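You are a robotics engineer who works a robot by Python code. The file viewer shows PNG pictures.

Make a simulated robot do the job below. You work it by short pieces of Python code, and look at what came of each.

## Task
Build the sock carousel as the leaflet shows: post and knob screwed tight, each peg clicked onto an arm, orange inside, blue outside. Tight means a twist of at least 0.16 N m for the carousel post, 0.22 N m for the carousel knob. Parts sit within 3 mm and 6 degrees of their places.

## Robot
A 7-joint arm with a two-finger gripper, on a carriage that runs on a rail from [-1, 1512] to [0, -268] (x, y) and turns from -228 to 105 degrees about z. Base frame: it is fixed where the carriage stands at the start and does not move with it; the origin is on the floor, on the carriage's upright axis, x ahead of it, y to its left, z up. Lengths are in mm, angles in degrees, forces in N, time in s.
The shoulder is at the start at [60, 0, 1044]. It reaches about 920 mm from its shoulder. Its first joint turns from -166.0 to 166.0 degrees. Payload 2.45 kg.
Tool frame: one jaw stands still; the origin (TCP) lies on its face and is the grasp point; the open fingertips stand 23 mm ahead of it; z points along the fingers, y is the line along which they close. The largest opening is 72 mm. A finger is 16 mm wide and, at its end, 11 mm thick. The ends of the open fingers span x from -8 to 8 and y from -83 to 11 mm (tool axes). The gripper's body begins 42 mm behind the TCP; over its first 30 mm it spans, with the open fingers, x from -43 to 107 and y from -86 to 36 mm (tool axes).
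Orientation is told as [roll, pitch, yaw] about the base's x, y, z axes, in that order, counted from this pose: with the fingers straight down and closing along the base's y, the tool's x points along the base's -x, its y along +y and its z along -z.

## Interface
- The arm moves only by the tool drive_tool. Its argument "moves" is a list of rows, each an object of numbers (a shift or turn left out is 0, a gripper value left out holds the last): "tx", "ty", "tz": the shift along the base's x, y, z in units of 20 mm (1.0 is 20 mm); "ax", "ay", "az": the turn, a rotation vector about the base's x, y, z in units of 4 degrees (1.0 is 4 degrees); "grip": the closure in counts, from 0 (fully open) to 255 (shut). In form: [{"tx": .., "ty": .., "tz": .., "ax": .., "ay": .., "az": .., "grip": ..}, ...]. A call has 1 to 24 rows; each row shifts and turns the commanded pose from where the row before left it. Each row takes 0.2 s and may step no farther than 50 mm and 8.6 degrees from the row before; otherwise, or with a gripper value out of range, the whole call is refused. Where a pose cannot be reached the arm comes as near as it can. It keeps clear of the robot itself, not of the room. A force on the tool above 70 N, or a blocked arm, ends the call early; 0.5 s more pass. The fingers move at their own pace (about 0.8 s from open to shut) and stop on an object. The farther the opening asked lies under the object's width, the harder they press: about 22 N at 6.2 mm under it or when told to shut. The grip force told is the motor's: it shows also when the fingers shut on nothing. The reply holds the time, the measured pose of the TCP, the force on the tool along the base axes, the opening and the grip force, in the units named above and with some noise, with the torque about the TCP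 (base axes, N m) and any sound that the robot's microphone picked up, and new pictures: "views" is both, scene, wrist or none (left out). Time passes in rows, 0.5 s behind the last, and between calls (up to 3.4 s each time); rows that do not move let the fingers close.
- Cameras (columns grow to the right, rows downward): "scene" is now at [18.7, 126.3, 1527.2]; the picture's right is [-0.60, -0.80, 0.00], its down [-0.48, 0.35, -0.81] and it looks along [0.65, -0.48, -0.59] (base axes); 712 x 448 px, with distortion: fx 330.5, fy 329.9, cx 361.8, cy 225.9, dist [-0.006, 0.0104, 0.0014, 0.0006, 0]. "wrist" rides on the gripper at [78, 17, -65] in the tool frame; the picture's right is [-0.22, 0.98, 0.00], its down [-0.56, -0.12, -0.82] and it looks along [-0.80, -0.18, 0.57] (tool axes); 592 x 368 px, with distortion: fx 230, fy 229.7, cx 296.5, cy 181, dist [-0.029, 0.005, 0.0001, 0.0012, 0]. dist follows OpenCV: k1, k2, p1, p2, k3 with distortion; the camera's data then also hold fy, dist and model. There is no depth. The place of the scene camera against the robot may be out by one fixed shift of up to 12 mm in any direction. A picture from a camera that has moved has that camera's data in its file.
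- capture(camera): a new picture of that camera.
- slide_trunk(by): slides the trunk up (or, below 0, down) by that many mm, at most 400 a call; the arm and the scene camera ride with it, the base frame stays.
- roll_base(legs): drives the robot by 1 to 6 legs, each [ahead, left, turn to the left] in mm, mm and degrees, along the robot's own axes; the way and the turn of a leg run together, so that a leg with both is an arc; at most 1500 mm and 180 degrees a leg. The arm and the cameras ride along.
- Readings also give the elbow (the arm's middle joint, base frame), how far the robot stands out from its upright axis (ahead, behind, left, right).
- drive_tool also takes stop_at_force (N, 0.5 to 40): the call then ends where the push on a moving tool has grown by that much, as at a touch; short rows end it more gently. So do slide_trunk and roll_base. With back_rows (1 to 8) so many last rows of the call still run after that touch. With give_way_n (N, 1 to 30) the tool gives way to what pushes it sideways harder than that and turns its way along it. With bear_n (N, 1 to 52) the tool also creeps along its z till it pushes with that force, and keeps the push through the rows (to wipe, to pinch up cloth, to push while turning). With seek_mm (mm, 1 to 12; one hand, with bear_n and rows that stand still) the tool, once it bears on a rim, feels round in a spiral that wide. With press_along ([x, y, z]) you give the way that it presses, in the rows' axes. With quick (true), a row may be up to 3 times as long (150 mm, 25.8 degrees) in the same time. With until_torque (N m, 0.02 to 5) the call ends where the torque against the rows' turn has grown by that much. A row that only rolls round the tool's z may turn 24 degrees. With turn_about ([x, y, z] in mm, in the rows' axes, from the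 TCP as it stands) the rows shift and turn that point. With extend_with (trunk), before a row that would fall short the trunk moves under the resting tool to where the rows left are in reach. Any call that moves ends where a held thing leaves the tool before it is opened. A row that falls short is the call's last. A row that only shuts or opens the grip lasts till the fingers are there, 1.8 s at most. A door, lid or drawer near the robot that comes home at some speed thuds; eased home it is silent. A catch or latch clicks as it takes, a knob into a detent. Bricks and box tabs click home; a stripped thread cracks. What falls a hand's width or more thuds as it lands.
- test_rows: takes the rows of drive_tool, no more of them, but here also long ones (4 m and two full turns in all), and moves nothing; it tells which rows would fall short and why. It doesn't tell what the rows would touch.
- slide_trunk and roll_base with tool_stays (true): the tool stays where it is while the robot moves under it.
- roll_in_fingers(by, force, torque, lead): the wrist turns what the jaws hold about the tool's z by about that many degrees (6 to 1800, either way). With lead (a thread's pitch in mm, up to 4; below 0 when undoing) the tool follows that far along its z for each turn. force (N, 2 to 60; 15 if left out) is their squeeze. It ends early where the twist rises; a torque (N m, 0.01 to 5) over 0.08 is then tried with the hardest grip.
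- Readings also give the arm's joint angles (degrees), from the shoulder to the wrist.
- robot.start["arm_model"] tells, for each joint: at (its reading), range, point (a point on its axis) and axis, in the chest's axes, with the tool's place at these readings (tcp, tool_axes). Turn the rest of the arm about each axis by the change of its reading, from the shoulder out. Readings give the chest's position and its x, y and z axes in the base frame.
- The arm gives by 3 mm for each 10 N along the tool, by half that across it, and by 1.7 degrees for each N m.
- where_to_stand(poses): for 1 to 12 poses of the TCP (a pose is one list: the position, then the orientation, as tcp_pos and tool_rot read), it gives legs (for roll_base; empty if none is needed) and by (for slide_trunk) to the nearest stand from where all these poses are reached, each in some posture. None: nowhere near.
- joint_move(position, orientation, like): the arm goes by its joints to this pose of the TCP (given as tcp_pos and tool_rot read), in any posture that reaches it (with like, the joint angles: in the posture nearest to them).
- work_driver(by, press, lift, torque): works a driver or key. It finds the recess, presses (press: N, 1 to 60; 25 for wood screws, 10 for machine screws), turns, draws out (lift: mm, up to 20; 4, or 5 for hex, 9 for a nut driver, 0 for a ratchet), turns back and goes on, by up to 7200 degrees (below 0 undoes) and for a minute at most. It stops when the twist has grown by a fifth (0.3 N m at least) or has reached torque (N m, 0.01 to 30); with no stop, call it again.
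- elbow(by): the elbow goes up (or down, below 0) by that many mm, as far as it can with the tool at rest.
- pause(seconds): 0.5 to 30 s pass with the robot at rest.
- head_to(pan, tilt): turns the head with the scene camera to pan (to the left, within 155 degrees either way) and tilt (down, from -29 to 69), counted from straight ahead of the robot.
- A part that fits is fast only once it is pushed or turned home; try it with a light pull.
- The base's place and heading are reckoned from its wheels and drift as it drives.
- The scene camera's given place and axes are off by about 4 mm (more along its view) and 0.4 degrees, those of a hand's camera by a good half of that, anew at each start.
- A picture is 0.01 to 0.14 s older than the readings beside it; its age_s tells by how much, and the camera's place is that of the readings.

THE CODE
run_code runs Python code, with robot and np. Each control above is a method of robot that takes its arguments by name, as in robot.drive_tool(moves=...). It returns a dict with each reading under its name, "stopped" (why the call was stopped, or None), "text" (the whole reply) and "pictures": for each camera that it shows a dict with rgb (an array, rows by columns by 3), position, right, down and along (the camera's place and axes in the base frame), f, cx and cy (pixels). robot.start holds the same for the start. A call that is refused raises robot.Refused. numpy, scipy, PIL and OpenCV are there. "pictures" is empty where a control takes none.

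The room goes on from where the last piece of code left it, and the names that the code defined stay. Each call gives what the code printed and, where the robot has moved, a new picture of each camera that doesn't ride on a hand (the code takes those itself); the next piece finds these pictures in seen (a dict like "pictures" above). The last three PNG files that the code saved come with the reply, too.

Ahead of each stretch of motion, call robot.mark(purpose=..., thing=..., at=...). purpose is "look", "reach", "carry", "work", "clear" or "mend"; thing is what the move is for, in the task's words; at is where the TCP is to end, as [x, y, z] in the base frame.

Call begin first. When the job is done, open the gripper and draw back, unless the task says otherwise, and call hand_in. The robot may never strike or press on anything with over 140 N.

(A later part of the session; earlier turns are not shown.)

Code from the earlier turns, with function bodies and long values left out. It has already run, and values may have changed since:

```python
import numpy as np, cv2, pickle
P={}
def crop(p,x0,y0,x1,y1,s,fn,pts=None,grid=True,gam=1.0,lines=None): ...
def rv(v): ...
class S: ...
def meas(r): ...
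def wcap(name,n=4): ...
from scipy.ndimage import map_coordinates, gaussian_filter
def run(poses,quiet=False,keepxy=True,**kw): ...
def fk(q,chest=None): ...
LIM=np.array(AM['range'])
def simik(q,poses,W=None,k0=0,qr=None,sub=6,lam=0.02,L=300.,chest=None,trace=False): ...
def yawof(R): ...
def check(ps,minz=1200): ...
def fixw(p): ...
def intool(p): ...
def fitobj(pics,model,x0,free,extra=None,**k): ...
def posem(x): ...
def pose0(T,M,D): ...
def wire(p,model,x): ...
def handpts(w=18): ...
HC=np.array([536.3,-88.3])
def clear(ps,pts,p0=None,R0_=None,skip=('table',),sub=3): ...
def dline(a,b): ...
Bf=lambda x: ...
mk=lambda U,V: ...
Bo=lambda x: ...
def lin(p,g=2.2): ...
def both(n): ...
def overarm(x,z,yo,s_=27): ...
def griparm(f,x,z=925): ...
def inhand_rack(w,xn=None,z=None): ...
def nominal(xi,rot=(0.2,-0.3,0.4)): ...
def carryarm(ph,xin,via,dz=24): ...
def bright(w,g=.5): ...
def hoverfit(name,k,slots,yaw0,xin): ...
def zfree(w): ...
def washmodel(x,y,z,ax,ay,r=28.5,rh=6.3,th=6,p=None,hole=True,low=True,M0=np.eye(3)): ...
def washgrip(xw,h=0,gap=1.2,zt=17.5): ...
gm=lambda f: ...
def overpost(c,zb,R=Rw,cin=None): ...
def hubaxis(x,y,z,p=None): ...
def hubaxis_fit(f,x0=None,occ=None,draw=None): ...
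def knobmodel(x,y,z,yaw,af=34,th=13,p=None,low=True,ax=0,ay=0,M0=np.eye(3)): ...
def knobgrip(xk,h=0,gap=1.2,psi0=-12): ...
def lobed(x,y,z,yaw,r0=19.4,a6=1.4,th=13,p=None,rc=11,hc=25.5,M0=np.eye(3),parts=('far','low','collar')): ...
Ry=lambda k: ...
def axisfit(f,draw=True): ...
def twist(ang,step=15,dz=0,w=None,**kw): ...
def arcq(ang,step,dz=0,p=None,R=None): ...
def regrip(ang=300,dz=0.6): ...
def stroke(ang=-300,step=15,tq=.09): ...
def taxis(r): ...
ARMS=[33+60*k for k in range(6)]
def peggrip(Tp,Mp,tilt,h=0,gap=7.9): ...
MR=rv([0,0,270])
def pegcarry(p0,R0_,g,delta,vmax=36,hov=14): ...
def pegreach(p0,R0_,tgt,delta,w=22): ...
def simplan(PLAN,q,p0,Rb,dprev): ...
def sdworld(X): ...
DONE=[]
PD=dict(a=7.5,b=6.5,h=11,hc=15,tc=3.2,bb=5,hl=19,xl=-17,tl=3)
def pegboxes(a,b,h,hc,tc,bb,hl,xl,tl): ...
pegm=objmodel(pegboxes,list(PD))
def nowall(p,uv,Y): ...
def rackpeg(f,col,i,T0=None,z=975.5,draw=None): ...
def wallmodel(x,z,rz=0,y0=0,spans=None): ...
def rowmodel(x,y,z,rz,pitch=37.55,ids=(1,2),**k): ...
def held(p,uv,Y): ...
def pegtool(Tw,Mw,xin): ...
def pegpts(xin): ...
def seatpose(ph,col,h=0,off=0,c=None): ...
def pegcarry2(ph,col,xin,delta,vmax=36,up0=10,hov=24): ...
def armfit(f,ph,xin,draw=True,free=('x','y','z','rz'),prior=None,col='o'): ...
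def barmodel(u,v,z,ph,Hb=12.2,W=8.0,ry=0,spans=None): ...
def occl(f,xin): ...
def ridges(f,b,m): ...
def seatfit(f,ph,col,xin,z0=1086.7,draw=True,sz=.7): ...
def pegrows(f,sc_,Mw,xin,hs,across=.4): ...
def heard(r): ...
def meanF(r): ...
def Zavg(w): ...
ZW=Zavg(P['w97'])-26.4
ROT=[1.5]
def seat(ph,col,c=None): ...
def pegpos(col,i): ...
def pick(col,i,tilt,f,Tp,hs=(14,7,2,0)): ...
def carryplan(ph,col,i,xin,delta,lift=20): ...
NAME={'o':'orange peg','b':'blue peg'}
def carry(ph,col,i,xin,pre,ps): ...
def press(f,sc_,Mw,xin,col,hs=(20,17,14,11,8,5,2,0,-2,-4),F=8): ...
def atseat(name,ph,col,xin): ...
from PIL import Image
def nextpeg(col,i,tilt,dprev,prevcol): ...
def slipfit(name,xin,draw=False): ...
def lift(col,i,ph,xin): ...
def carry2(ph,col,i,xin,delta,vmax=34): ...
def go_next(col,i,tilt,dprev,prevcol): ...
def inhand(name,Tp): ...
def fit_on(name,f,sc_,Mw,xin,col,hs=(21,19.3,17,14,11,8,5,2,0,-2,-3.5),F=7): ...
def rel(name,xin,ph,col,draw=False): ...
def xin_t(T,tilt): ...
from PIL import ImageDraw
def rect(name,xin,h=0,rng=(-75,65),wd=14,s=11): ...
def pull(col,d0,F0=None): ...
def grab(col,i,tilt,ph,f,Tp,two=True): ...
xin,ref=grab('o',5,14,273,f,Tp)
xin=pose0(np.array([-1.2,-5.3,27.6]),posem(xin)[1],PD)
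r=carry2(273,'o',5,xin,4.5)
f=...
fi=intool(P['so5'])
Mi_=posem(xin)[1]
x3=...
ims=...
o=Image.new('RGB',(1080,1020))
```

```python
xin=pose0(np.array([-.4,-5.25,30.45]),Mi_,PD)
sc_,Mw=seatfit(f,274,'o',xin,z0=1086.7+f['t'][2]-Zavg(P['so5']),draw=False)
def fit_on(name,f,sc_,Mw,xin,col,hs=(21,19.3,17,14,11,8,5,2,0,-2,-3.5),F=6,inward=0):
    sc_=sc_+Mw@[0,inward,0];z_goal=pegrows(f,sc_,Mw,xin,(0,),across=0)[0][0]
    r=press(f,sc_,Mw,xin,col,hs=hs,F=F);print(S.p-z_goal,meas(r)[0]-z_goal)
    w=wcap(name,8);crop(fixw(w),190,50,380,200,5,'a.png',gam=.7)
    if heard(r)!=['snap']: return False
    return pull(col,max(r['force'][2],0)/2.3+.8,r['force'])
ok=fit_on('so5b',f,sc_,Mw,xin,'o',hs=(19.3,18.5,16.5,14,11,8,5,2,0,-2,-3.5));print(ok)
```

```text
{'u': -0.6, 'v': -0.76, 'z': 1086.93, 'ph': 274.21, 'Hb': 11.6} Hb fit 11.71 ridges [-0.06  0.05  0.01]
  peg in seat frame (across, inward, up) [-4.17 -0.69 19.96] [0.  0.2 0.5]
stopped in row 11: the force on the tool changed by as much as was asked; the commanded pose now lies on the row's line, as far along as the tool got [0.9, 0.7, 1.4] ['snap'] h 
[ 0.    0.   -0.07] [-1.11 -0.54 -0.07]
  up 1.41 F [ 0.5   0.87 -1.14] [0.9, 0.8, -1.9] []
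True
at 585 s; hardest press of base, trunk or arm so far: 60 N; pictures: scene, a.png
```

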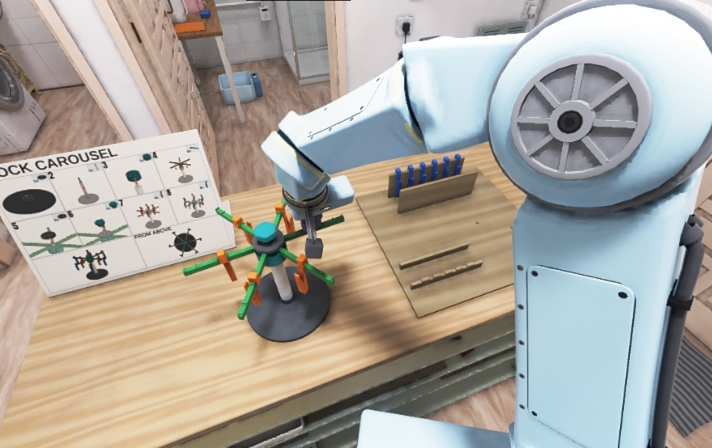

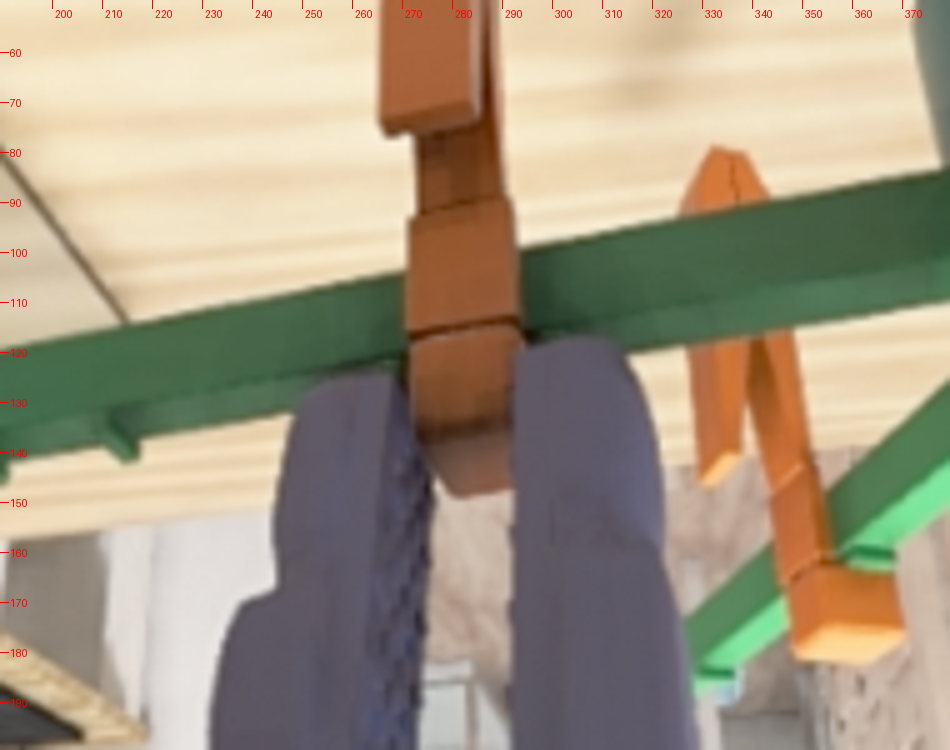

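```python
print(LIM)
q0=np.array(P['po5']['q']);
def reachq(col,i,tl):
    gp=peggrip(pegpos(col,i),MR,tl);hv=peggrip(pegpos(col,i),MR,tl,h=30);a=pegreach(S.p,S.R,hv,-4)+[gp]
    o=simik(S.last['joint angles'],a,sub=2);return o[-1,:7].round(0),o[:,3].min().round(0),o[:,10].max().round(1),o[:,9].min().round()
for i in range(6):
    for tl in (0,5,10,15,20,25,30):
        o=reachq('b',i,tl)
        if o[2]<1 and o[1]<52: print(i,tl,*o)
```

```text
[[-164.  164.]
 [ -84.  118.]
 [-147.  147.]
 [   2.  147.]
 [-164.  164.]
 [-164.  164.]
 [-172.  172.]]
0 5 [-10.  69.  23.  35. -47.  87. -31.] 32.0 0.0 1215.0
0 10 [ -7.  65.  24.  46. -43.  73. -24.] 44.0 0.0 1246.0
1 5 [ -9.  73.  22.  25. -48.  93. -39.] 18.0 0.1 1183.0
1 10 [ -5.  67.  24.  41. -43.  77. -30.] 38.0 0.0 1230.0
1 15 [ -3.  64.  25.  50. -40.  65. -24.] 48.0 0.0 1254.0
2 10 [ -4.  71.  24.  32. -44.  83. -37.] 28.0 0.0 1205.0
2 15 [ -1.  66.  25.  44. -40.  69. -30.] 42.0 0.0 1237.0
2 20 [  1.  63.  27.  53. -37.  57. -25.] 51.0 0.0 1256.0
3 15 [  0.  70.  25.  35. -41.  75. -37.] 32.0 0.0 1211.0
3 20 [  3.  66.  27.  46. -37.  62. -31.] 44.0 0.0 1237.0
4 20 [  4.  70.  27.  35. -38.  69. -39.] 32.0 0.0 1208.0
4 25 [  7.  67.  29.  45. -35.  57. -34.] 43.0 0.0 1231.0
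4 30 [ 10.  65.  31.  53. -32.  46. -31.] 51.0 0.0 1245.0
5 25 [  7.  72.  29.  33. -35.  65. -42.] 30.0 0.0 1198.0
5 30 [ 11.  69.  31.  43. -32.  53. -38.] 42.0 0.0 1219.0
at 585 s; hardest press of base, trunk or arm so far: 60 N; pictures: none, as the robot has not moved
```

```python
TL=[5,9,12,16,20,25];DL={93:184.5,153:-116,33:124.3,333:64.3,213:-55,273:4.3}
def simone(i,ph,dl):
    tl=TL[i];gp=peggrip(pegpos('b',i),MR,tl);hv=peggrip(pegpos('b',i),MR,tl,h=30);a=pegreach(S.p,S.R,hv,-4)+[gp]
    o0=simik(S.last['joint angles'],a,sub=1);q=o0[-1,:7]
    g=peggrip(*seat(ph,'b'),tl);b=pegcarry(*gp,g,dl)+[g];o=simik(q,b,sub=2);m=np.minimum(o[:,:7]-LIM[:,0],LIM[:,1]-o[:,:7]).min(0)
    return '%d:%d n%d m%d(j%d) j6 %d e%.1f'%(ph,dl,len(b),m.min(),m.argmin()+1,np.abs(o[:,5]).min(),o[:,10].max())
for i in range(6):
    print(i,' | '.join(simone(i,ph,dl) for ph,dl in list(DL.items())+[(93,-175.5)]))
```

```text
0 93:184 n28 m10(j7) j6 88 e0.0 | 153:-116 n23 m31(j7) j6 68 e0.0 | 33:124 n22 m31(j4) j6 88 e0.0 | 333:64 n17 m29(j4) j6 80 e0.0 | 213:-55 n20 m28(j4) j6 57 e0.0 | 273:4 n17 m32(j4) j6 60 e0.0 | 93:-175 n27 m0(j7) j6 85 e0.1
1 93:184 n28 m6(j7) j6 81 e0.0 | 153:-116 n23 m32(j7) j6 74 e0.0 | 33:124 n22 m35(j4) j6 81 e0.0 | 333:64 n18 m34(j4) j6 75 e0.0 | 213:-55 n21 m28(j4) j6 57 e0.0 | 273:4 n18 m36(j4) j6 53 e0.0 | 93:-175 n27 m0(j7) j6 81 e0.0
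2 93:184 n28 m3(j7) j6 78 e0.0 | 153:-116 n24 m32(j7) j6 77 e0.0 | 33:124 n22 m34(j4) j6 78 e0.0 | 333:64 n19 m34(j4) j6 71 e0.0 | 213:-55 n21 m27(j4) j6 57 e0.0 | 273:4 n19 m35(j4) j6 49 e0.0 | 93:-175 n27 m0(j7) j6 78 e0.0
3 93:184 n28 m0(j7) j6 73 e0.0 | 153:-116 n25 m34(j7) j6 70 e0.0 | 33:124 n23 m34(j4) j6 73 e0.0 | 333:64 n20 m34(j4) j6 66 e0.0 | 213:-55 n22 m27(j4) j6 58 e0.0 | 273:4 n19 m35(j4) j6 42 e0.0 | 93:-175 n27 m3(j7) j6 73 e0.0
4 93:184 n28 m0(j7) j6 70 e0.0 | 153:-116 n26 m33(j4) j6 63 e0.0 | 33:124 n24 m32(j4) j6 70 e0.0 | 333:64 n21 m32(j4) j6 61 e0.0 | 213:-55 n23 m26(j4) j6 60 e0.0 | 273:4 n20 m33(j4) j6 36 e0.0 | 93:-175 n28 m9(j7) j6 67 e0.0
5 93:184 n29 m0(j7) j6 66 e0.1 | 153:-116 n27 m31(j4) j6 55 e0.0 | 33:124 n25 m30(j4) j6 66 e0.0 | 333:64 n21 m31(j4) j6 55 e0.0 | 213:-55 n24 m25(j4) j6 53 e0.0 | 273:4 n21 m29(j4) j6 28 e0.0 | 93:-175 n28 m9(j6) j6 59 e0.0
at 585 s; hardest press of base, trunk or arm so far: 60 N; pictures: none, as the robot has not moved
```

```python
DONE.append(('o',273))
PLANB=[(0,5,93,184.5),(1,9,273,4.3),(2,12,153,-116),(3,16,33,124.3),(4,20,213,-55),(5,25,333,64.3)]
f,Tp=nextpeg('b',0,5,-4.5,'o')
```

```text
rows 16 end q [-11.  69.  22.  32. -47.  91. -34.] | margins [143.  49. 114.  30. 117.  72. 138.] | min|j6| 48.0 | elbow z 1218.0 | err 0.0
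clear {'wallb': (25.6, 11), 'pegb0': (13.4, 11), 'pegb1': (14.1, 11), 'pegb2': (44.6, 11), 'arm274': (39.9, 0), 'ono273': (29.6, 0)}
released 20.1 [-0.2, 0.5, -0.6] []
None [] [-11.2, 68.9, 19.6, 31.3, -44.7, 91.2, -34.9]
{'x': 769.23, 'y': -461.14} med 0.16 n 67
[ 769.23 -461.14  975.58] to go [  0.15   0.94 -20.81]
at 588 s; hardest press of base, trunk or arm so far: 60 N; pictures: scene, a.png
```

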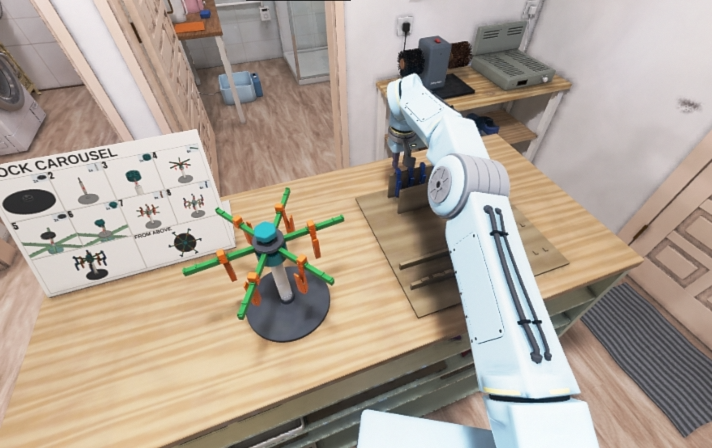

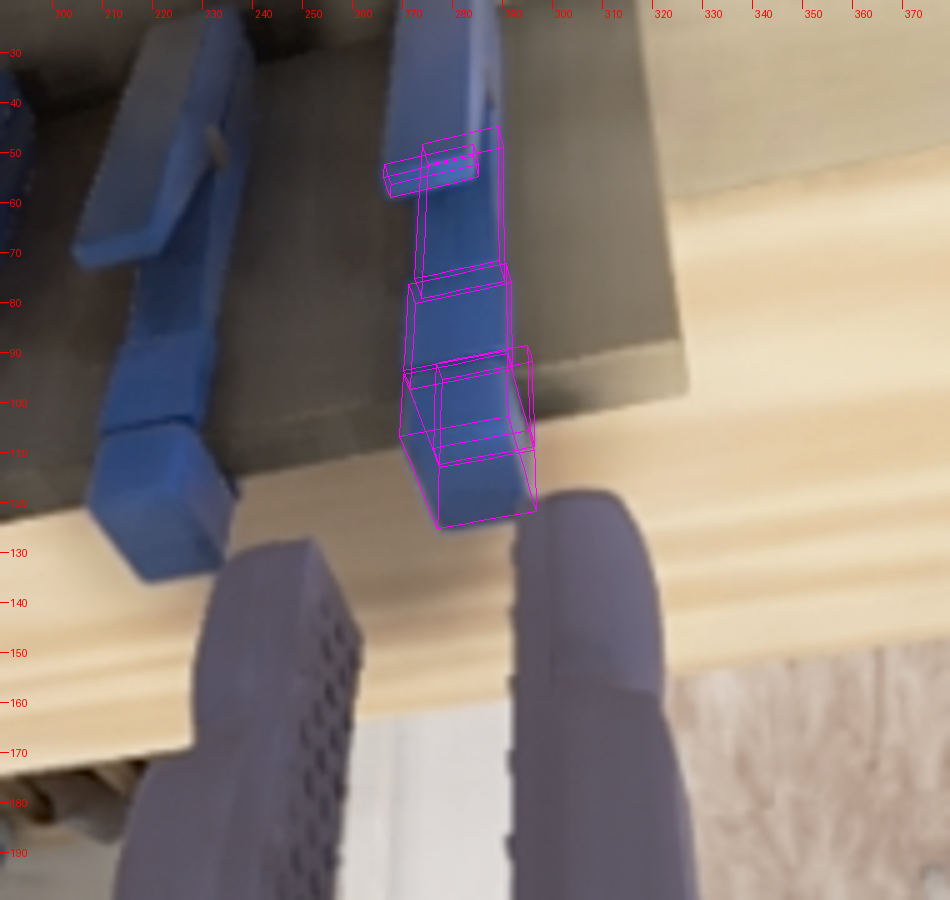

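```python
xin,ref=grab('b',0,5,93,f,Tp,two=False)
```

```text
None [-0.4, -0.1, -0.6] []
closed 10.6 [-0.7, 0.5, 2.2] []
{'x': 769.79, 'y': -460.06} med 0.28 n 43
in hand [ 0.12 -8.08 27.53]
ref [-0.97 -5.54 28.95]
lift None [-1.2, 0.2, -0.4] 10.6 []
slip [ 0.33  0.16 -0.79]
expected [-0.19 -5.3  26.58]
at 592 s; hardest press of base, trunk or arm so far: 60 N; pictures: scene, a.png
```

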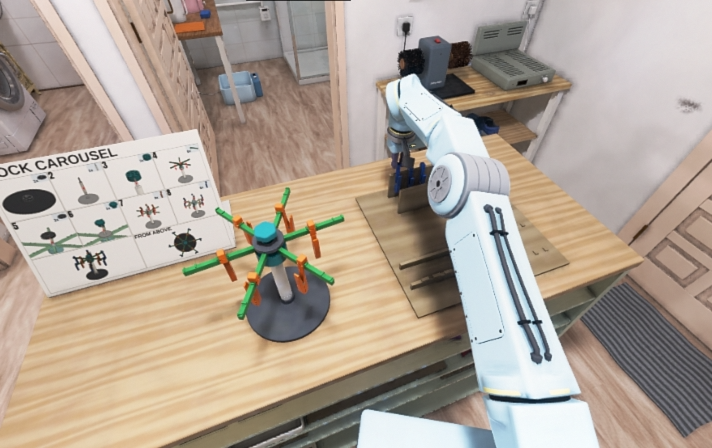

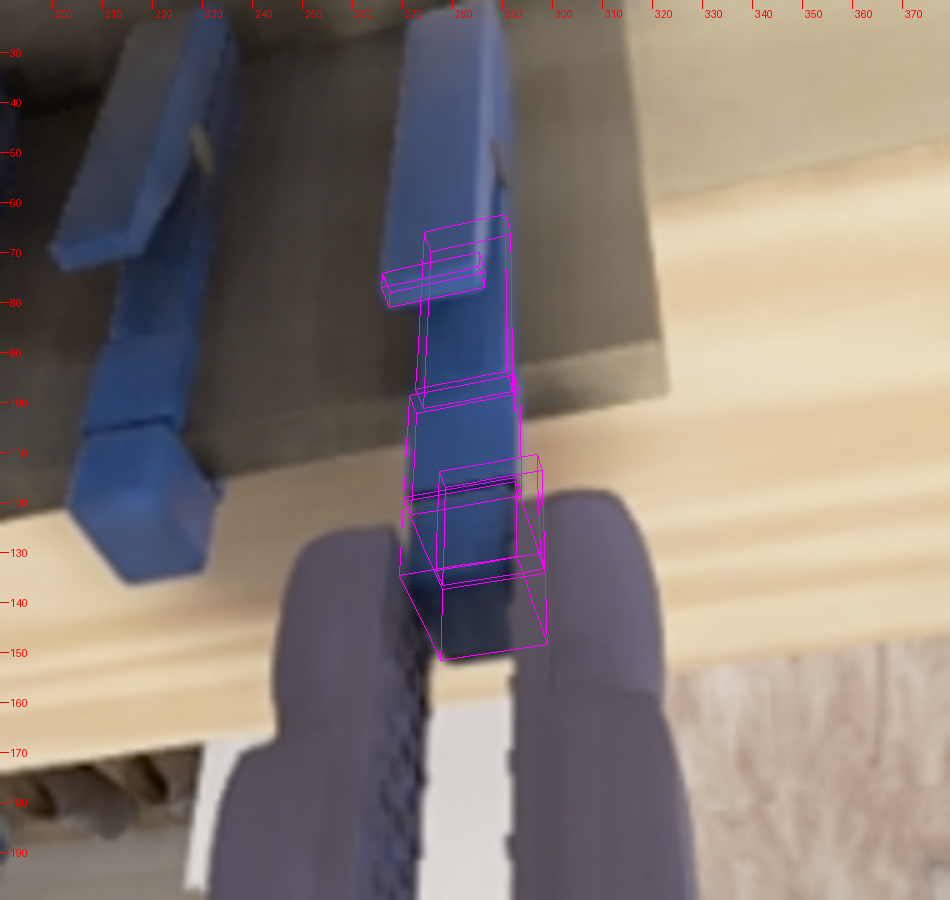

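```python
xin=pose0(np.array([-.4,-5.25,27.8]),posem(xin)[1],PD);ref=slipfit('pb0l',xin);print(ref)
def atseat(name,ph,col,xin,ref):
    sl=slipfit(name,xin)-ref;w=P[name];f=fixw(w);f['gw']=w['gw'];Ti,Mi_=posem(xin)
    xw=pose0(f['t']+f['R']@Ti,f['R']@Mi_,PD);xw,e=fitobj([f],pegm,xw,['x','y'],extra=held,minstr=2,verbose=False,rng=(2,1.2,1))
    x2=pose0(f['R'].T@(posem(xw)[0]-f['t']),Mi_,PD);print('in hand',Ti,'->',posem(x2)[0],'slip',sl)
    print('track err',fk(w['q'])[0]-S.p,w['tcp'][0]-S.p,f['t']-S.p)
    sc_,Mw=seatfit(f,ph+1.4,col,x2,z0=1086.7+f['t'][2]-Zavg(w));return f,sc_,Mw,x2
r=carry2(93,'b',0,xin,184.5,vmax=32)
if r: f,sc_,Mw,x2=atseat('sb0',93,'b',xin,ref)
```

```text
[-0.71 -5.15 27.15]
rows 29 end q [ -37.   47.   52.   71.  -61.   98. -157.] | margins [122.  51.  95.  30.  98.  47.   2.] | min|j6| 92.0 | elbow z 1227.0 | err 0.0
clear {'wallb': (29.9, 0), 'pegb1': (22.9, 0), 'arm94': (27.5, 28), 'ono93': (32.5, 28)}
clear {'knob': (40.4, 20), 'wallo': (28.1, 1), 'wallb': (3.4, 0), 'pegb1': (30.5, 0), 'arm34': (44.3, 21), 'arm94': (3.8, 27), 'arm334': (44.2, 16), 'ono93': (35.3, 23), 'ono33': (33.9, 21), 'ono333': (34.7, 17)}
None 10.6 [-0.2, -0.3, 0.3] [] [-36.7, 47.3, 53.1, 70.8, -62.6, 98.5, -157.5]
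in hand [-0.4  -5.25 27.8 ] -> [-0.52 -5.08 27.81] slip [-1.14 -0.48  3.15]
track err [-0.25  1.09 -0.95] [ 0.11  0.98 -0.94] [-0.5   1.68 -1.63]
{'u': 1.65, 'v': -1.69, 'z': 1086.18, 'ph': 95.72, 'Hb': 11.6} Hb fit 11.78 ridges [ 0.03 -0.03]
  peg in seat frame (across, inward, up) [-4.22  0.21 22.89] [-0.   0.1 -0.9]
at 599 s; hardest press of base, trunk or arm so far: 60 N; pictures: scene, a.png
```

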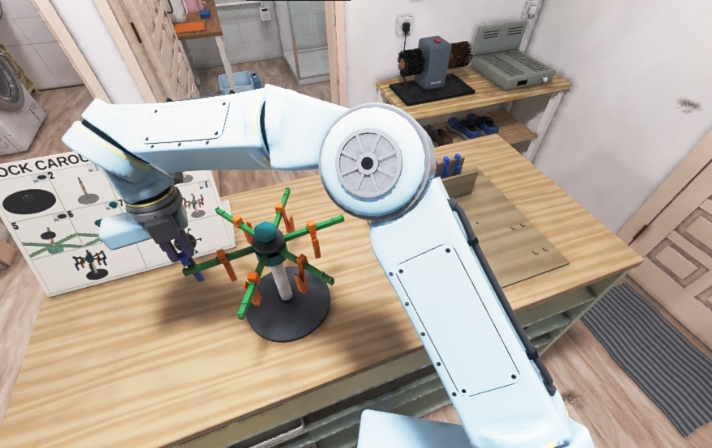

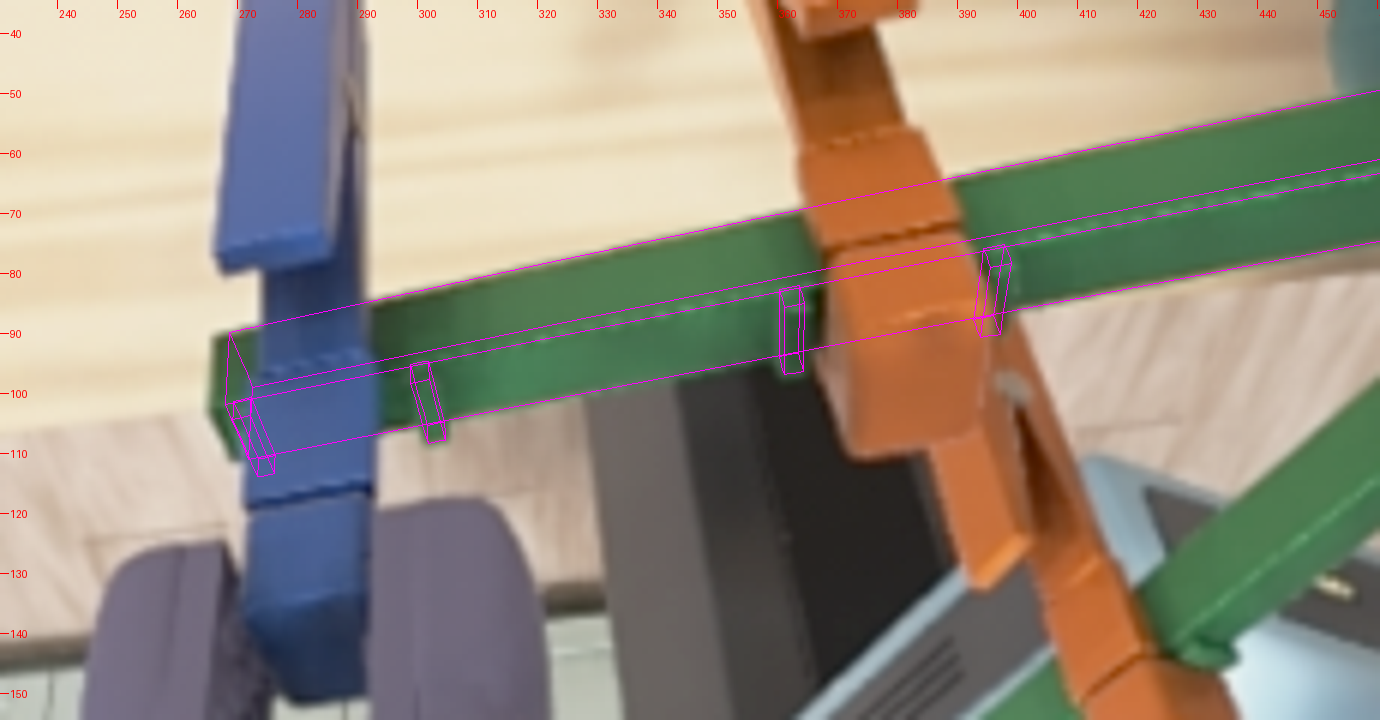

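```python
def cmp(a,b):
    ims=[Image.fromarray(P[k]['rgb'][0:170,250:320].astype(np.uint8)).resize((420,1020),Image.BICUBIC) for k in (a,b)]
    o=Image.new('RGB',(840,1020));[o.paste(im,(420*i,0)) for i,im in enumerate(ims)];o=o.point(lambda v:255*(v/255)**.65);d=ImageDraw.Draw(o)
    for y in range(0,1020,60): d.line([(380,y),(460,y)],fill=(255,0,0));d.text((400,y),str(y//6),fill=(255,0,0))
    o.save('b.png')
def headline(n):
    im=P[n]['rgb'].astype(float).sum(2);vs=np.arange(105,132,.1);pr=np.mean([map_coordinates(im,[vs-.15*(u-282),np.full(len(vs),u)],order=3) for u in range(276,289)],0)
    from scipy.ndimage import gaussian_filter1d
    d=gaussian_filter1d(pr,8)-gaussian_filter1d(pr,30);return round(float(vs[np.argmin(d)]),1)
print([(n,headline(n)) for n in ('po1g','so1','po2g','so2','po3l','so3','po4l','so4','po5l','so5','pb0l','sb0')]);cmp('pb0l','sb0')
```

```text
[('po1g', 118.5), ('so1', 118.2), ('po2g', 118.3), ('so2', 131.9), ('po3l', 114.8), ('so3', 114.4), ('po4l', 119.4), ('so4', 119.7), ('po5l', 119.6), ('so5', 114.7), ('pb0l', 117.2), ('sb0', 117.2)]
at 599 s; hardest press of base, trunk or arm so far: 60 N; pictures: b.png
```

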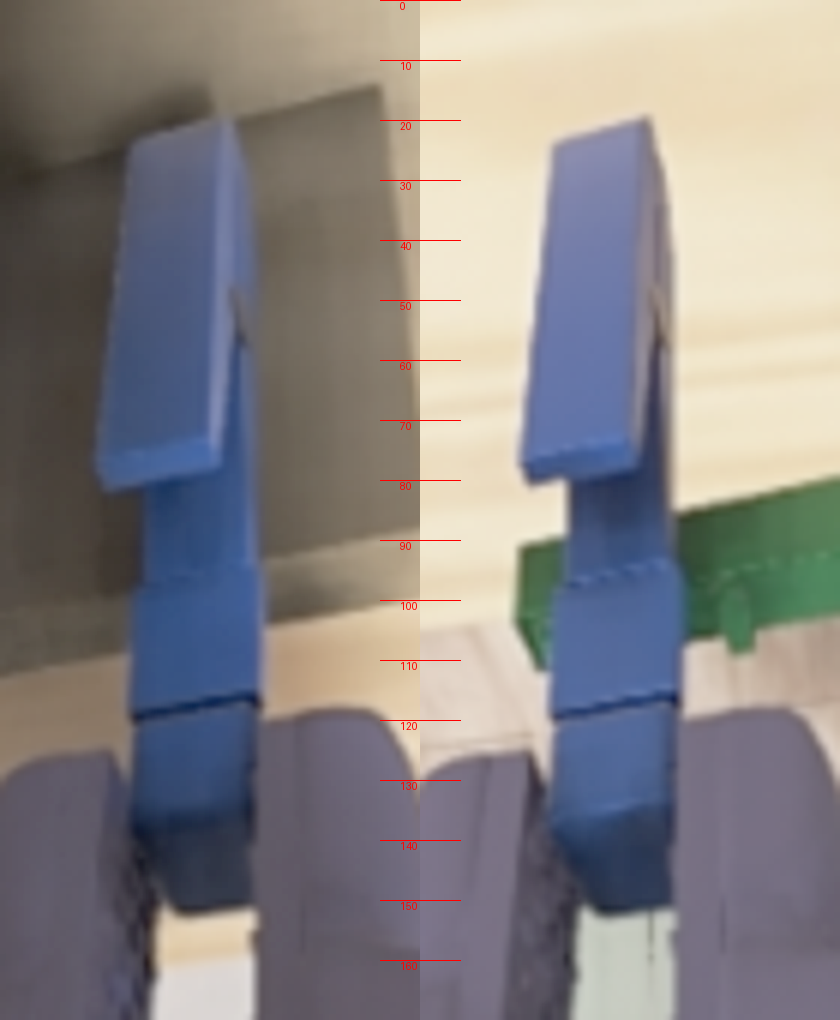

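```python
xin=x2;ok=fit_on('sb0b',f,sc_,Mw,xin,'b',hs=(21,19.3,17,14,11,8,5,2,0,-1.5,-3,-4),F=5);print(ok)
```

```text
stopped in row 12: the force on the tool changed by as much as was asked; the commanded pose now lies on the row's line, as far along as the tool got [0.0, -0.1, 1.5] ['snap'] h 
[ 0.    0.   -2.45] [ 0.71  1.22 -2.45]
  up 1.45 F [-0.19  0.71  0.01] [-1.7, 0.6, -0.8] []
  up 1.8 F [-0.22  1.81 -0.52] [0.4, 2.0, -0.3] []
  up 2.15 F [ 1.26 -0.27 -0.54] [-0.1, -0.6, 0.1] []
  up 2.5 F [ 0.15 -0.54 -0.31] [0.7, 0.5, 0.1] []
  up 2.85 F [ 0.16  0.2  -0.68] [-0.2, -0.3, 0.7] []
  up 3.2 F [ 0.3  -0.29 -1.31] [0.7, -1.0, -1.7] []
True
at 606 s; hardest press of base, trunk or arm so far: 60 N; pictures: scene, a.png
```

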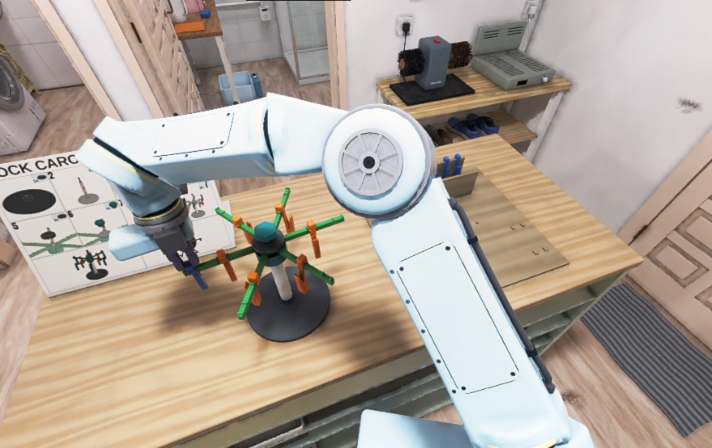

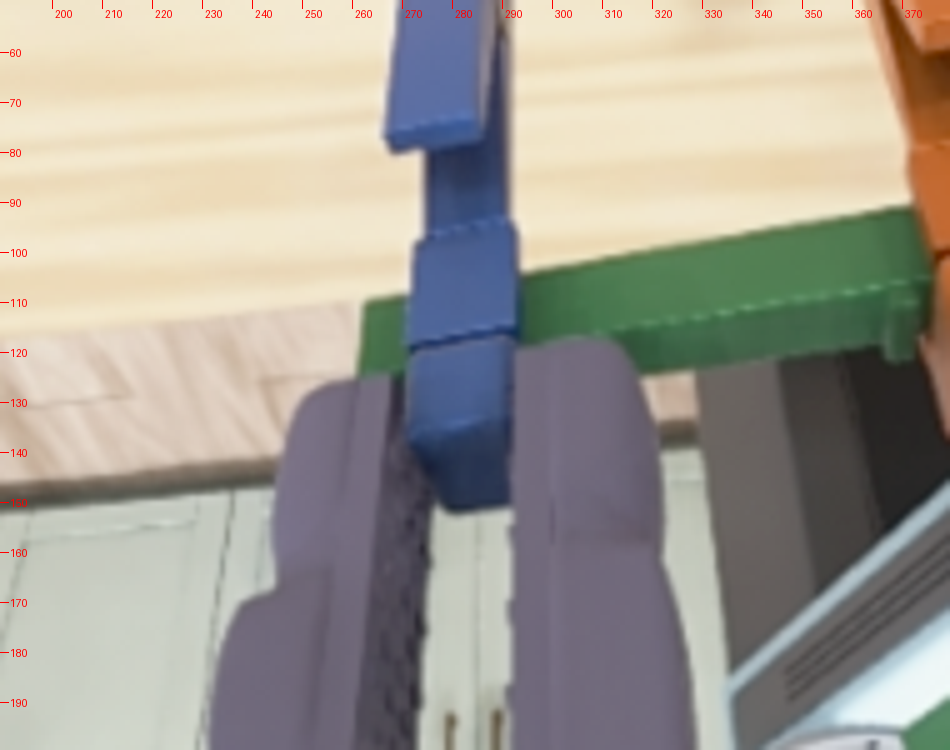

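```python
def go_next(col,i,tilt,dprev,prevcol):
    hv=peggrip(pegpos(col,i)+[.7,0,0],MR,tilt,h=22,gap=7.6);pe=S.p+[0,0,-1.2];p1=pe+S.R[:,1]*2+[0,0,4]
    ps0=[(pe,S.R),(pe,S.R,20),(p1,S.R)];ps=ps0+pegreach(p1,S.R,hv,dprev,w=20)
    ok=check(ps,1150);c1=clear(ps[4:],handpts(20),*ps[3][:2])
    if not(ok and c1>3): return None
    robot.mark(purpose='clear',thing=NAME[prevcol],at=[float(v) for v in ps[4][0]])
    r=run(ps[:2],quiet=True);print('released',r['grip_width'],r['force'],heard(r))
    if heard(r): return None
    robot.mark(purpose='reach',thing=NAME[col],at=[float(v) for v in hv[0]-[0,0,22]])
    r=run(ps[2:],quiet=True);print(r['stopped'],heard(r),r['joint angles']);return r
DONE.append(('b',93));f,Tp=nextpeg('b',1,9,-184.5,'b')
```

```text
rows 28 end q [ -8.  67.  19.  36. -40.  83. -34.] | margins [128.  51.  94.  34. 102.  64.  14.] | min|j6| 83.0 | elbow z 1230.0 | err 0.0
clear {'knob': (37.5, 4), 'wallb': (25.4, 23), 'pegb1': (13.1, 23), 'pegb2': (13.9, 23), 'pegb3': (44.6, 23), 'arm94': (36.0, 0), 'ono93': (35.5, 0), 'onb93': (25.5, 0)}
released 20.2 [-0.1, 0.7, 0.3] []
None [] [-8.0, 66.6, 16.4, 36.4, -37.3, 82.3, -35.4]
{'x': 770.43, 'y': -499.89} med 0.21 n 66
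[ 770.43 -499.89  975.49] to go [  1.67   1.73 -20.97]
at 613 s; hardest press of base, trunk or arm so far: 60 N; pictures: scene, a.png
```

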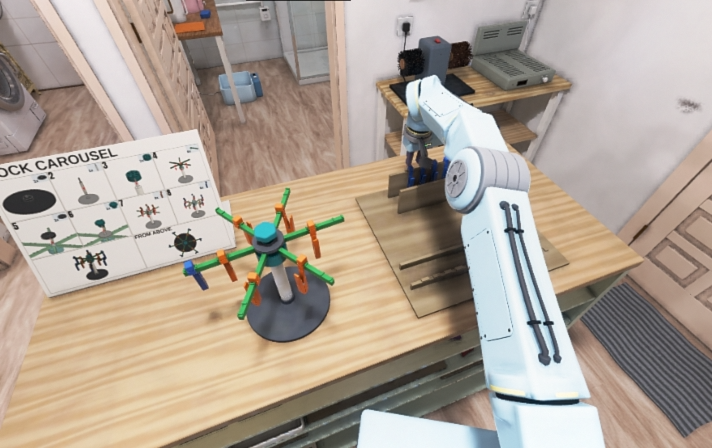

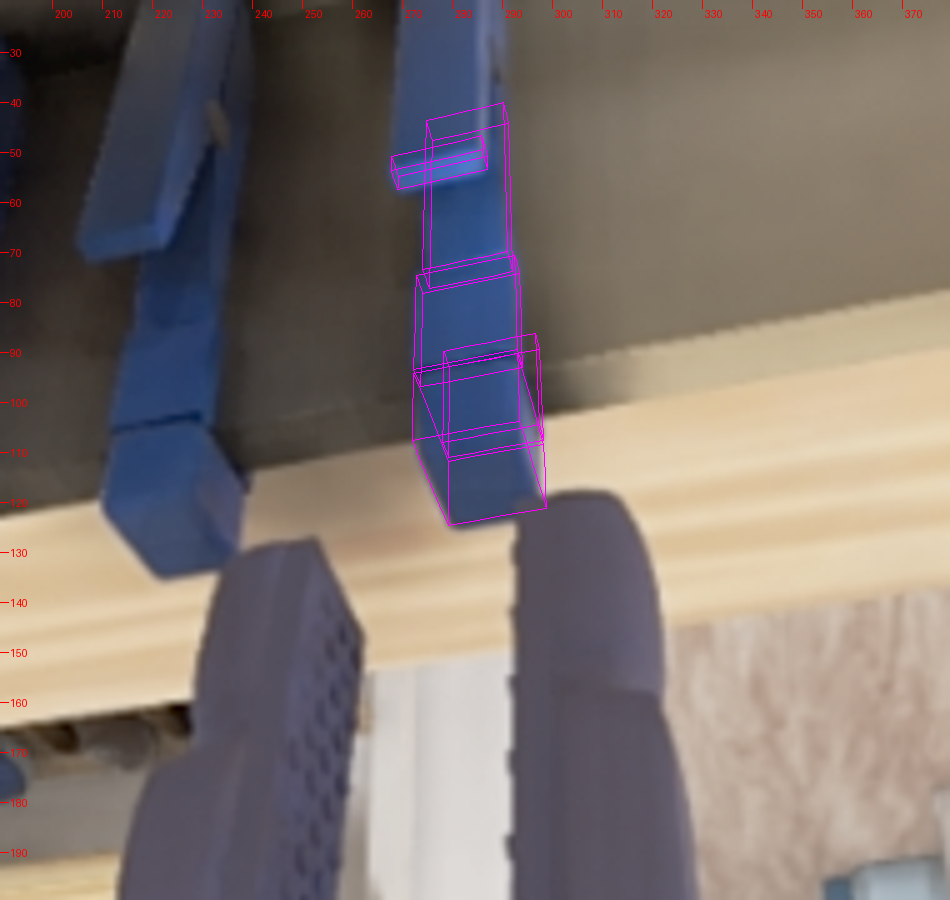

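```python
def inhand(name,Tp):
    w=wcap(name,8);f=fixw(w);f['gw']=w['gw'];z=ZW+f['t'][2]-Zavg(w)
    Ti=f['R'].T@(np.r_[Tp[:2],z]-f['t']);T0=f['t']+f['R']@[-.6,-5.3,Ti[2]]
    xw=pose0(np.r_[T0[:2],z],np.eye(3),PD);xw,e=fitobj([f],pegm,xw,['x','y'],extra=held,minstr=2,rng=(3,2,1.2,1))
    Tw=posem(xw)[0];Mt=f['R'].T;xin=pose0(Mt@(Tw-f['t']),Mt,PD);print('in hand',posem(xin)[0]);return xin
xin,ref=grab('b',1,9,273,f,Tp);print(headline('pb1g'),headline('pb1l'))
```

```text
None [-0.5, -0.3, -0.1]
{'x': 770.31, 'y': -500.27} med 0.2 n 65
to go [-0.72 -2.34 -5.31] zerr -0.6602987704437737
None [0.4, 1.5, -0.5] []
closed 10.9 [1.1, 0.0, -0.6] []
{'x': 770.13, 'y': -497.03} med 0.24 n 52
in hand [-0.83 -5.34 27.13]
ref [ 0.16 -5.01 25.5 ]
lift None [-0.8, -0.3, 0.3] 10.9 []
slip [-0.07  0.12  0.06]
expected [-0.29 -5.3  26.92]
118.8 118.7
at 617 s; hardest press of base, trunk or arm so far: 60 N; pictures: scene, a.png
```

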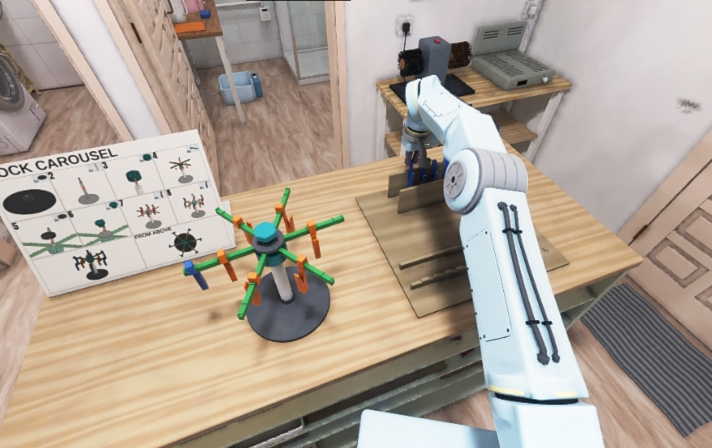

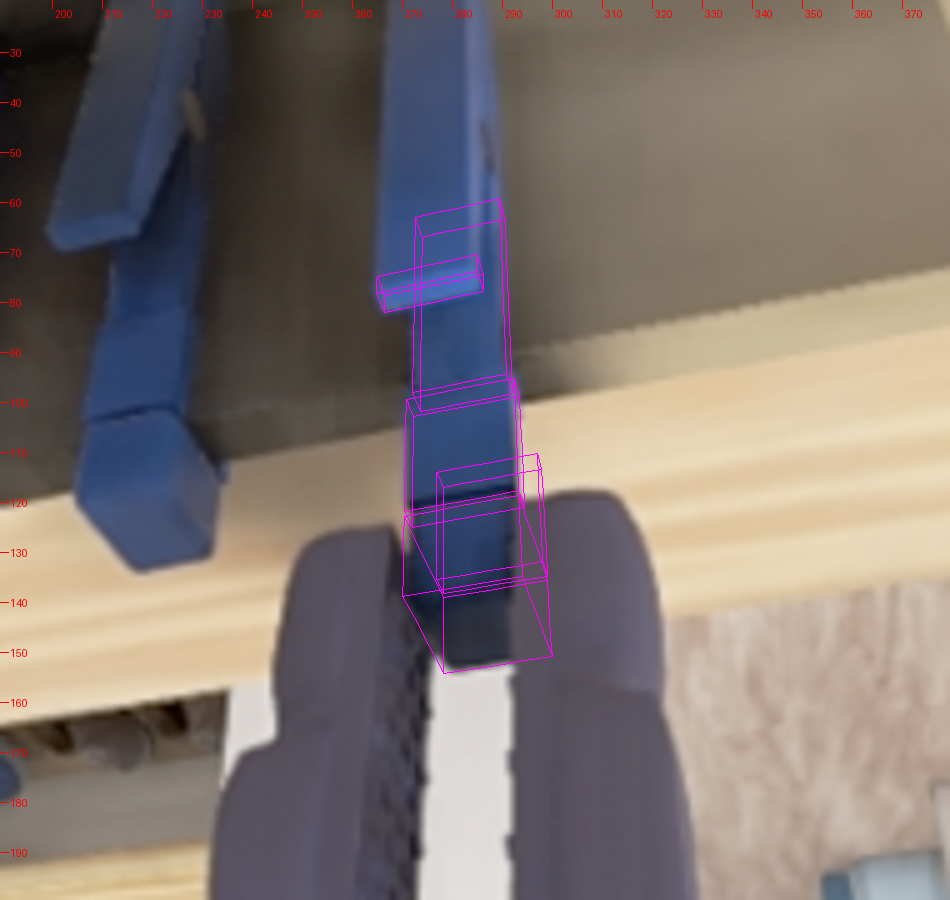

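```python
xin=pose0(np.array([-.7,-5.3,27.0]),posem(xin)[1],PD)
r=carry2(273,'b',1,xin,4.5,vmax=32)
if r: f,sc_,Mw,x2=atseat('sb1',273,'b',xin,ref);print(headline('pb1l'),headline('sb1'))
```

```text
rows 20 end q [-21.  21.  22. 104. -27.  56.  -0.] | margins [143.  52. 124.  33. 126.  71. 136.] | min|j6| 56.0 | elbow z 1236.0 | err 0.0
clear {'wallb': (29.0, 0), 'pegb2': (21.5, 0), 'arm274': (26.3, 19), 'ono273': (31.8, 19)}
clear {'wallo': (28.6, 1), 'wallb': (2.5, 0), 'pegb2': (29.1, 0), 'arm274': (3.3, 18), 'ono273': (40.0, 18)}
None 10.9 [1.0, -0.4, -0.5] [] [-18.6, 21.0, 25.2, 103.7, -28.1, 57.1, 0.3]
in hand [-0.7 -5.3 27. ] -> [-0.76 -5.3  27.01] slip [ 0.66  0.32 -0.54]
track err [0.17 1.3  0.48] [-0.65  0.7   1.53] [0.85 0.59 0.13]
{'u': -0.01, 'v': 0.34, 'z': 1086.33, 'ph': 275.58, 'Hb': 11.6} Hb fit 11.79 ridges [-0.08  0.08]
  peg in seat frame (across, inward, up) [-5.56  0.64 24.46] [ 0.   0.5 -0.8]
118.7 118.6
at 621 s; hardest press of base, trunk or arm so far: 60 N; pictures: scene, a.png
```

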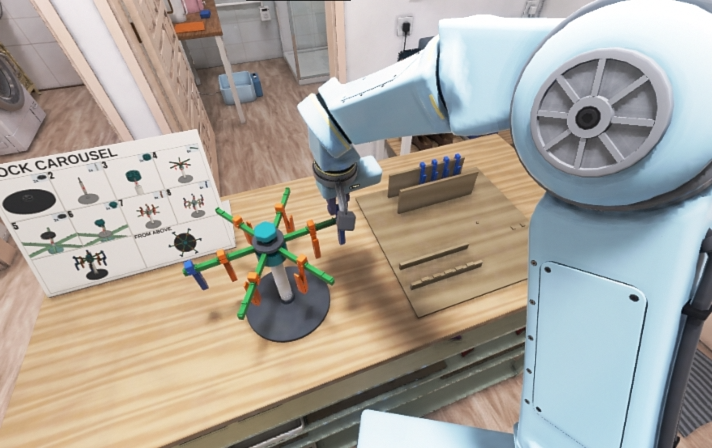

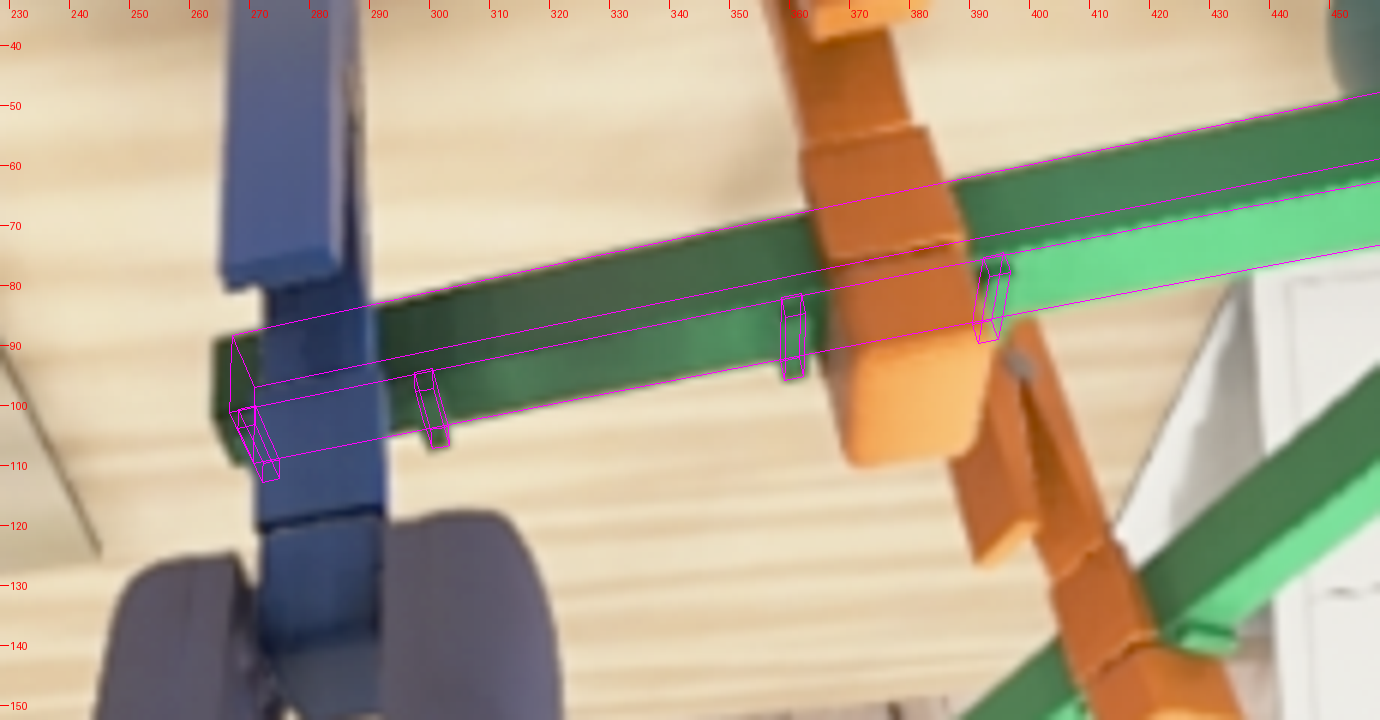

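```python
def seatxy(name,T,tl,ph,col):
    import io,contextlib
    with contextlib.redirect_stdout(io.StringIO()):
        f_,s_,M_=rel(name,xin_t(T,tl),ph,col)
    w=P[name];tavg=(f_['t']+fk(w['q'])[0]+w['tcp'][0])/3;s2=s_+tavg-f_['t'];v=rv([0,0,ph+1.3])
    return ((s2-np.r_[HC,1098.3])@v).round(1),round(yawof(M_) if 0 else np.degrees(np.arctan2(M_[1,0],M_[0,0]))-90,1),((tavg-w['cmd'][0])@v).round(1)
for a,b,T,tl,ph,col in (('so1','so1b',(-.1,-5.4,26.05),0,153,'o'),('so2','so2b',(-.46,-5.27,28.6),0,33,'o'),('so3','so3b',(1.33,-5.43,26.67),4,333,'o'),('so4','so4b',(-1.37,-5.33,27.1),9,213,'o'),('so5','so5b',(-.4,-5.25,30.45),14,273,'o'),('sb0','sb0b',(-.52,-5.08,27.8),5,93,'b')):
    print(a,*seatxy(a,T,tl,ph,col),'->',*seatxy(b,T,tl,ph,col))
print('sb1',*seatxy('sb1',(-.76,-5.3,27),9,273,'b'))
```

```text
so1 [80.1 -2.2  0.5] -205.9 [-0.6  1.8 -0.5] -> [80.  -4.1 -0.4] -208.0 [0.5 0.7 2.7]
so2 [83.2 -0.3  0.2] 34.3 [-0.3 -0.7  0.1] -> [83.  -1.   0.1] 34.1 [-0.4 -1.  -0.3]
so3 [82.   0.4  1. ] -25.7 [ 0.6 -1.1 -0.2] -> [81.1  0.  -0.2] -25.9 [ 0.8 -0.7  0.5]
so4 [79.7 -0.5  0.2] -145.7 [ 0.3 -0.4  0.4] -> [79.8  1.1 -0.2] -144.9 [ 1.1  1.  -0.2]
so5 [80.4 -0.7  0.3] -85.8 [ 0.1 -1.4 -0.8] -> [80.2  0.9 -0.4] -85.3 [ 0.3 -0.3 -0.4]
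sb0 [135.2   1.4  -0.1] -264.3 [ 1.3  0.1 -1.1] -> [135.2  -0.3   0. ] -265.0 [ 0.7 -0.3  0.9]
sb1 [133.6   2.6   0.2] -84.4 [-0.9  0.2  0.7]
at 621 s; hardest press of base, trunk or arm so far: 60 N; pictures: none, as the robot has not moved
```

```python
def pull(col,d0,F0=None):
    robot.mark(purpose='work',thing=NAME[col],at=[float(v) for v in S.p+[0,0,d0]])
    tot=0;lat=np.zeros(2) if F0 is None else np.clip(np.array(F0[:2])/9,-.4,.4)*(np.hypot(*F0[:2])>1.5)
    for it in range(6):
        d=d0 if it==0 else min(1.2,max(.5,(F+1.2)/2));p=S.p+np.r_[lat*(it==0),d];tot+=d
        r=run([(p,S.R)]*3,quiet=True);F=(2*meanF(r)[2]+r['force'][2])/3;print('  up',round(tot,2),'F',meanF(r),r['force'],heard(r))
        if heard(r): return False
        if F<-.75: return True
    return False
def fit_on(name,f,sc_,Mw,xin,col,hs=(21,19.3,17,14,11,8,5,2,0,-1.5,-3,-4),F=5,across=-.2):
    sc_=sc_+Mw@[across,0,0];z_goal=pegrows(f,sc_,Mw,xin,(0,),across=0)[0][0]
    r=press(f,sc_,Mw,xin,col,hs=hs,F=F);print(S.p-z_goal,meas(r)[0]-z_goal)
    w=wcap(name,8);crop(fixw(w),190,50,380,200,5,'a.png',gam=.7)
    if heard(r)!=['snap']: return False
    return pull(col,max(r['force'][2],0)/2+1.6,r['force'])
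xin=x2;ok=fit_on('sb1b',f,sc_,Mw,xin,'b');print(ok)
```

```text
stopped in row 10: the force on the tool changed by as much as was asked; the commanded pose now lies on the row's line, as far along as the tool got [0.1, -0.1, 2.6] [] h 
[0.   0.   2.14] [ 0.62 -0.11  2.14]
False
at 624 s; hardest press of base, trunk or arm so far: 60 N; pictures: scene, a.png
```

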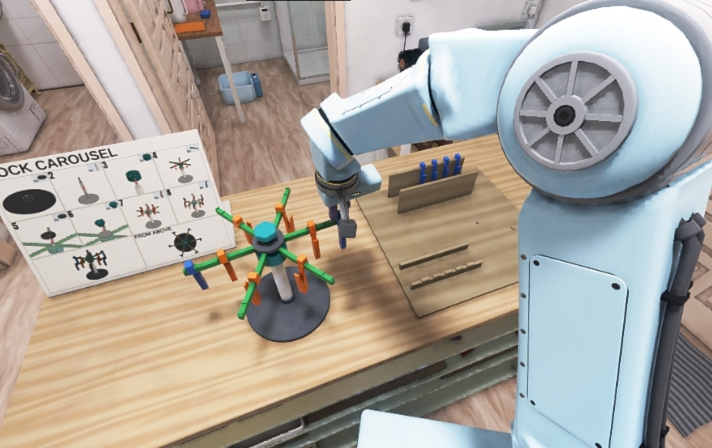

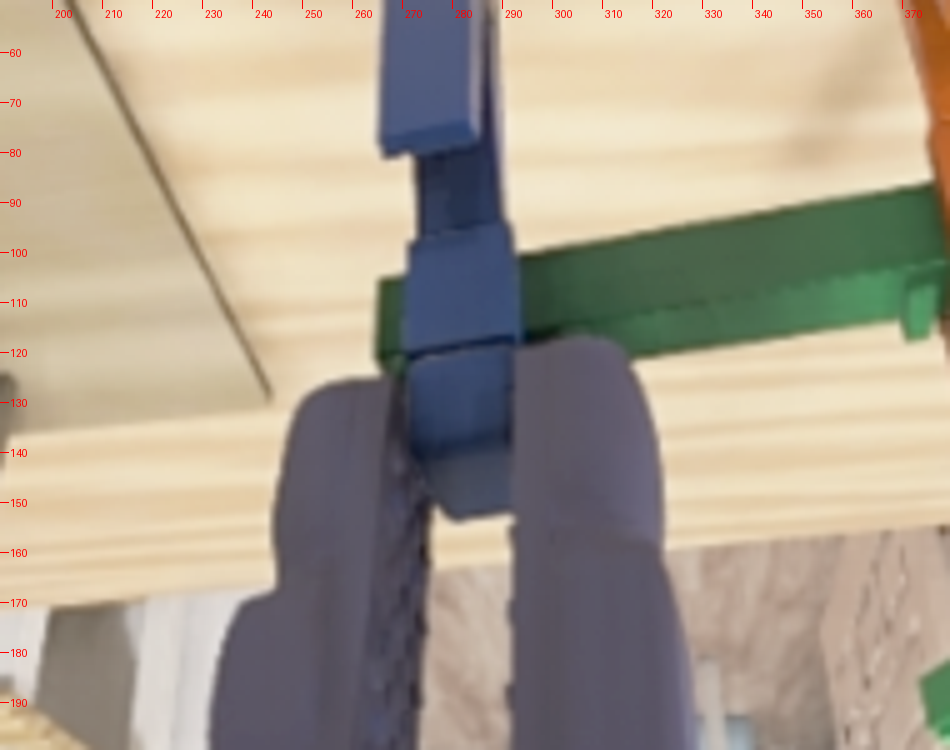

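```python
o=rel('sb0b',xin_t((-.52,-5.08,27.8),5),93,'b');o=rel('sb1b',xin,273,'b',True)
L=[('sb0b',(-.52,-5.15,27.8),5),('sb1b',(-.76,-5.3,27),9)]
ims=[rect(n,xin_t(T,tl),rng=(-30,70),s=14) for n,T,tl in L]
o_=Image.new('RGB',(ims[0].size[0],sum(i.size[1] for i in ims)));[o_.paste(im,(0,im.size[1]*i)) for i,im in enumerate(ims)];o_.save('b.png')
```

```text
sb0b in hand [-0.24 -5.26 27.77]
{'u': 0.4, 'v': -1.44, 'z': 1086.7, 'ph': 94.99, 'Hb': 11.6} Hb fit 11.7 ridges [-0.]
  peg in seat frame (across, inward, up) [ 0.99  0.42 -0.43] [ 0.  -0.2  0.7]
sb1b in hand [-0.78 -5.28 27.01]
{'u': 1.07, 'v': -0.09, 'z': 1086.81, 'ph': 274.39, 'Hb': 11.6} Hb fit 11.67 ridges [-0.]
  peg in seat frame (across, inward, up) [ 1.69 -1.88  2.47] [-0.3 -0.1  0.9]
at 624 s; hardest press of base, trunk or arm so far: 60 N; pictures: a.png, b.png
```

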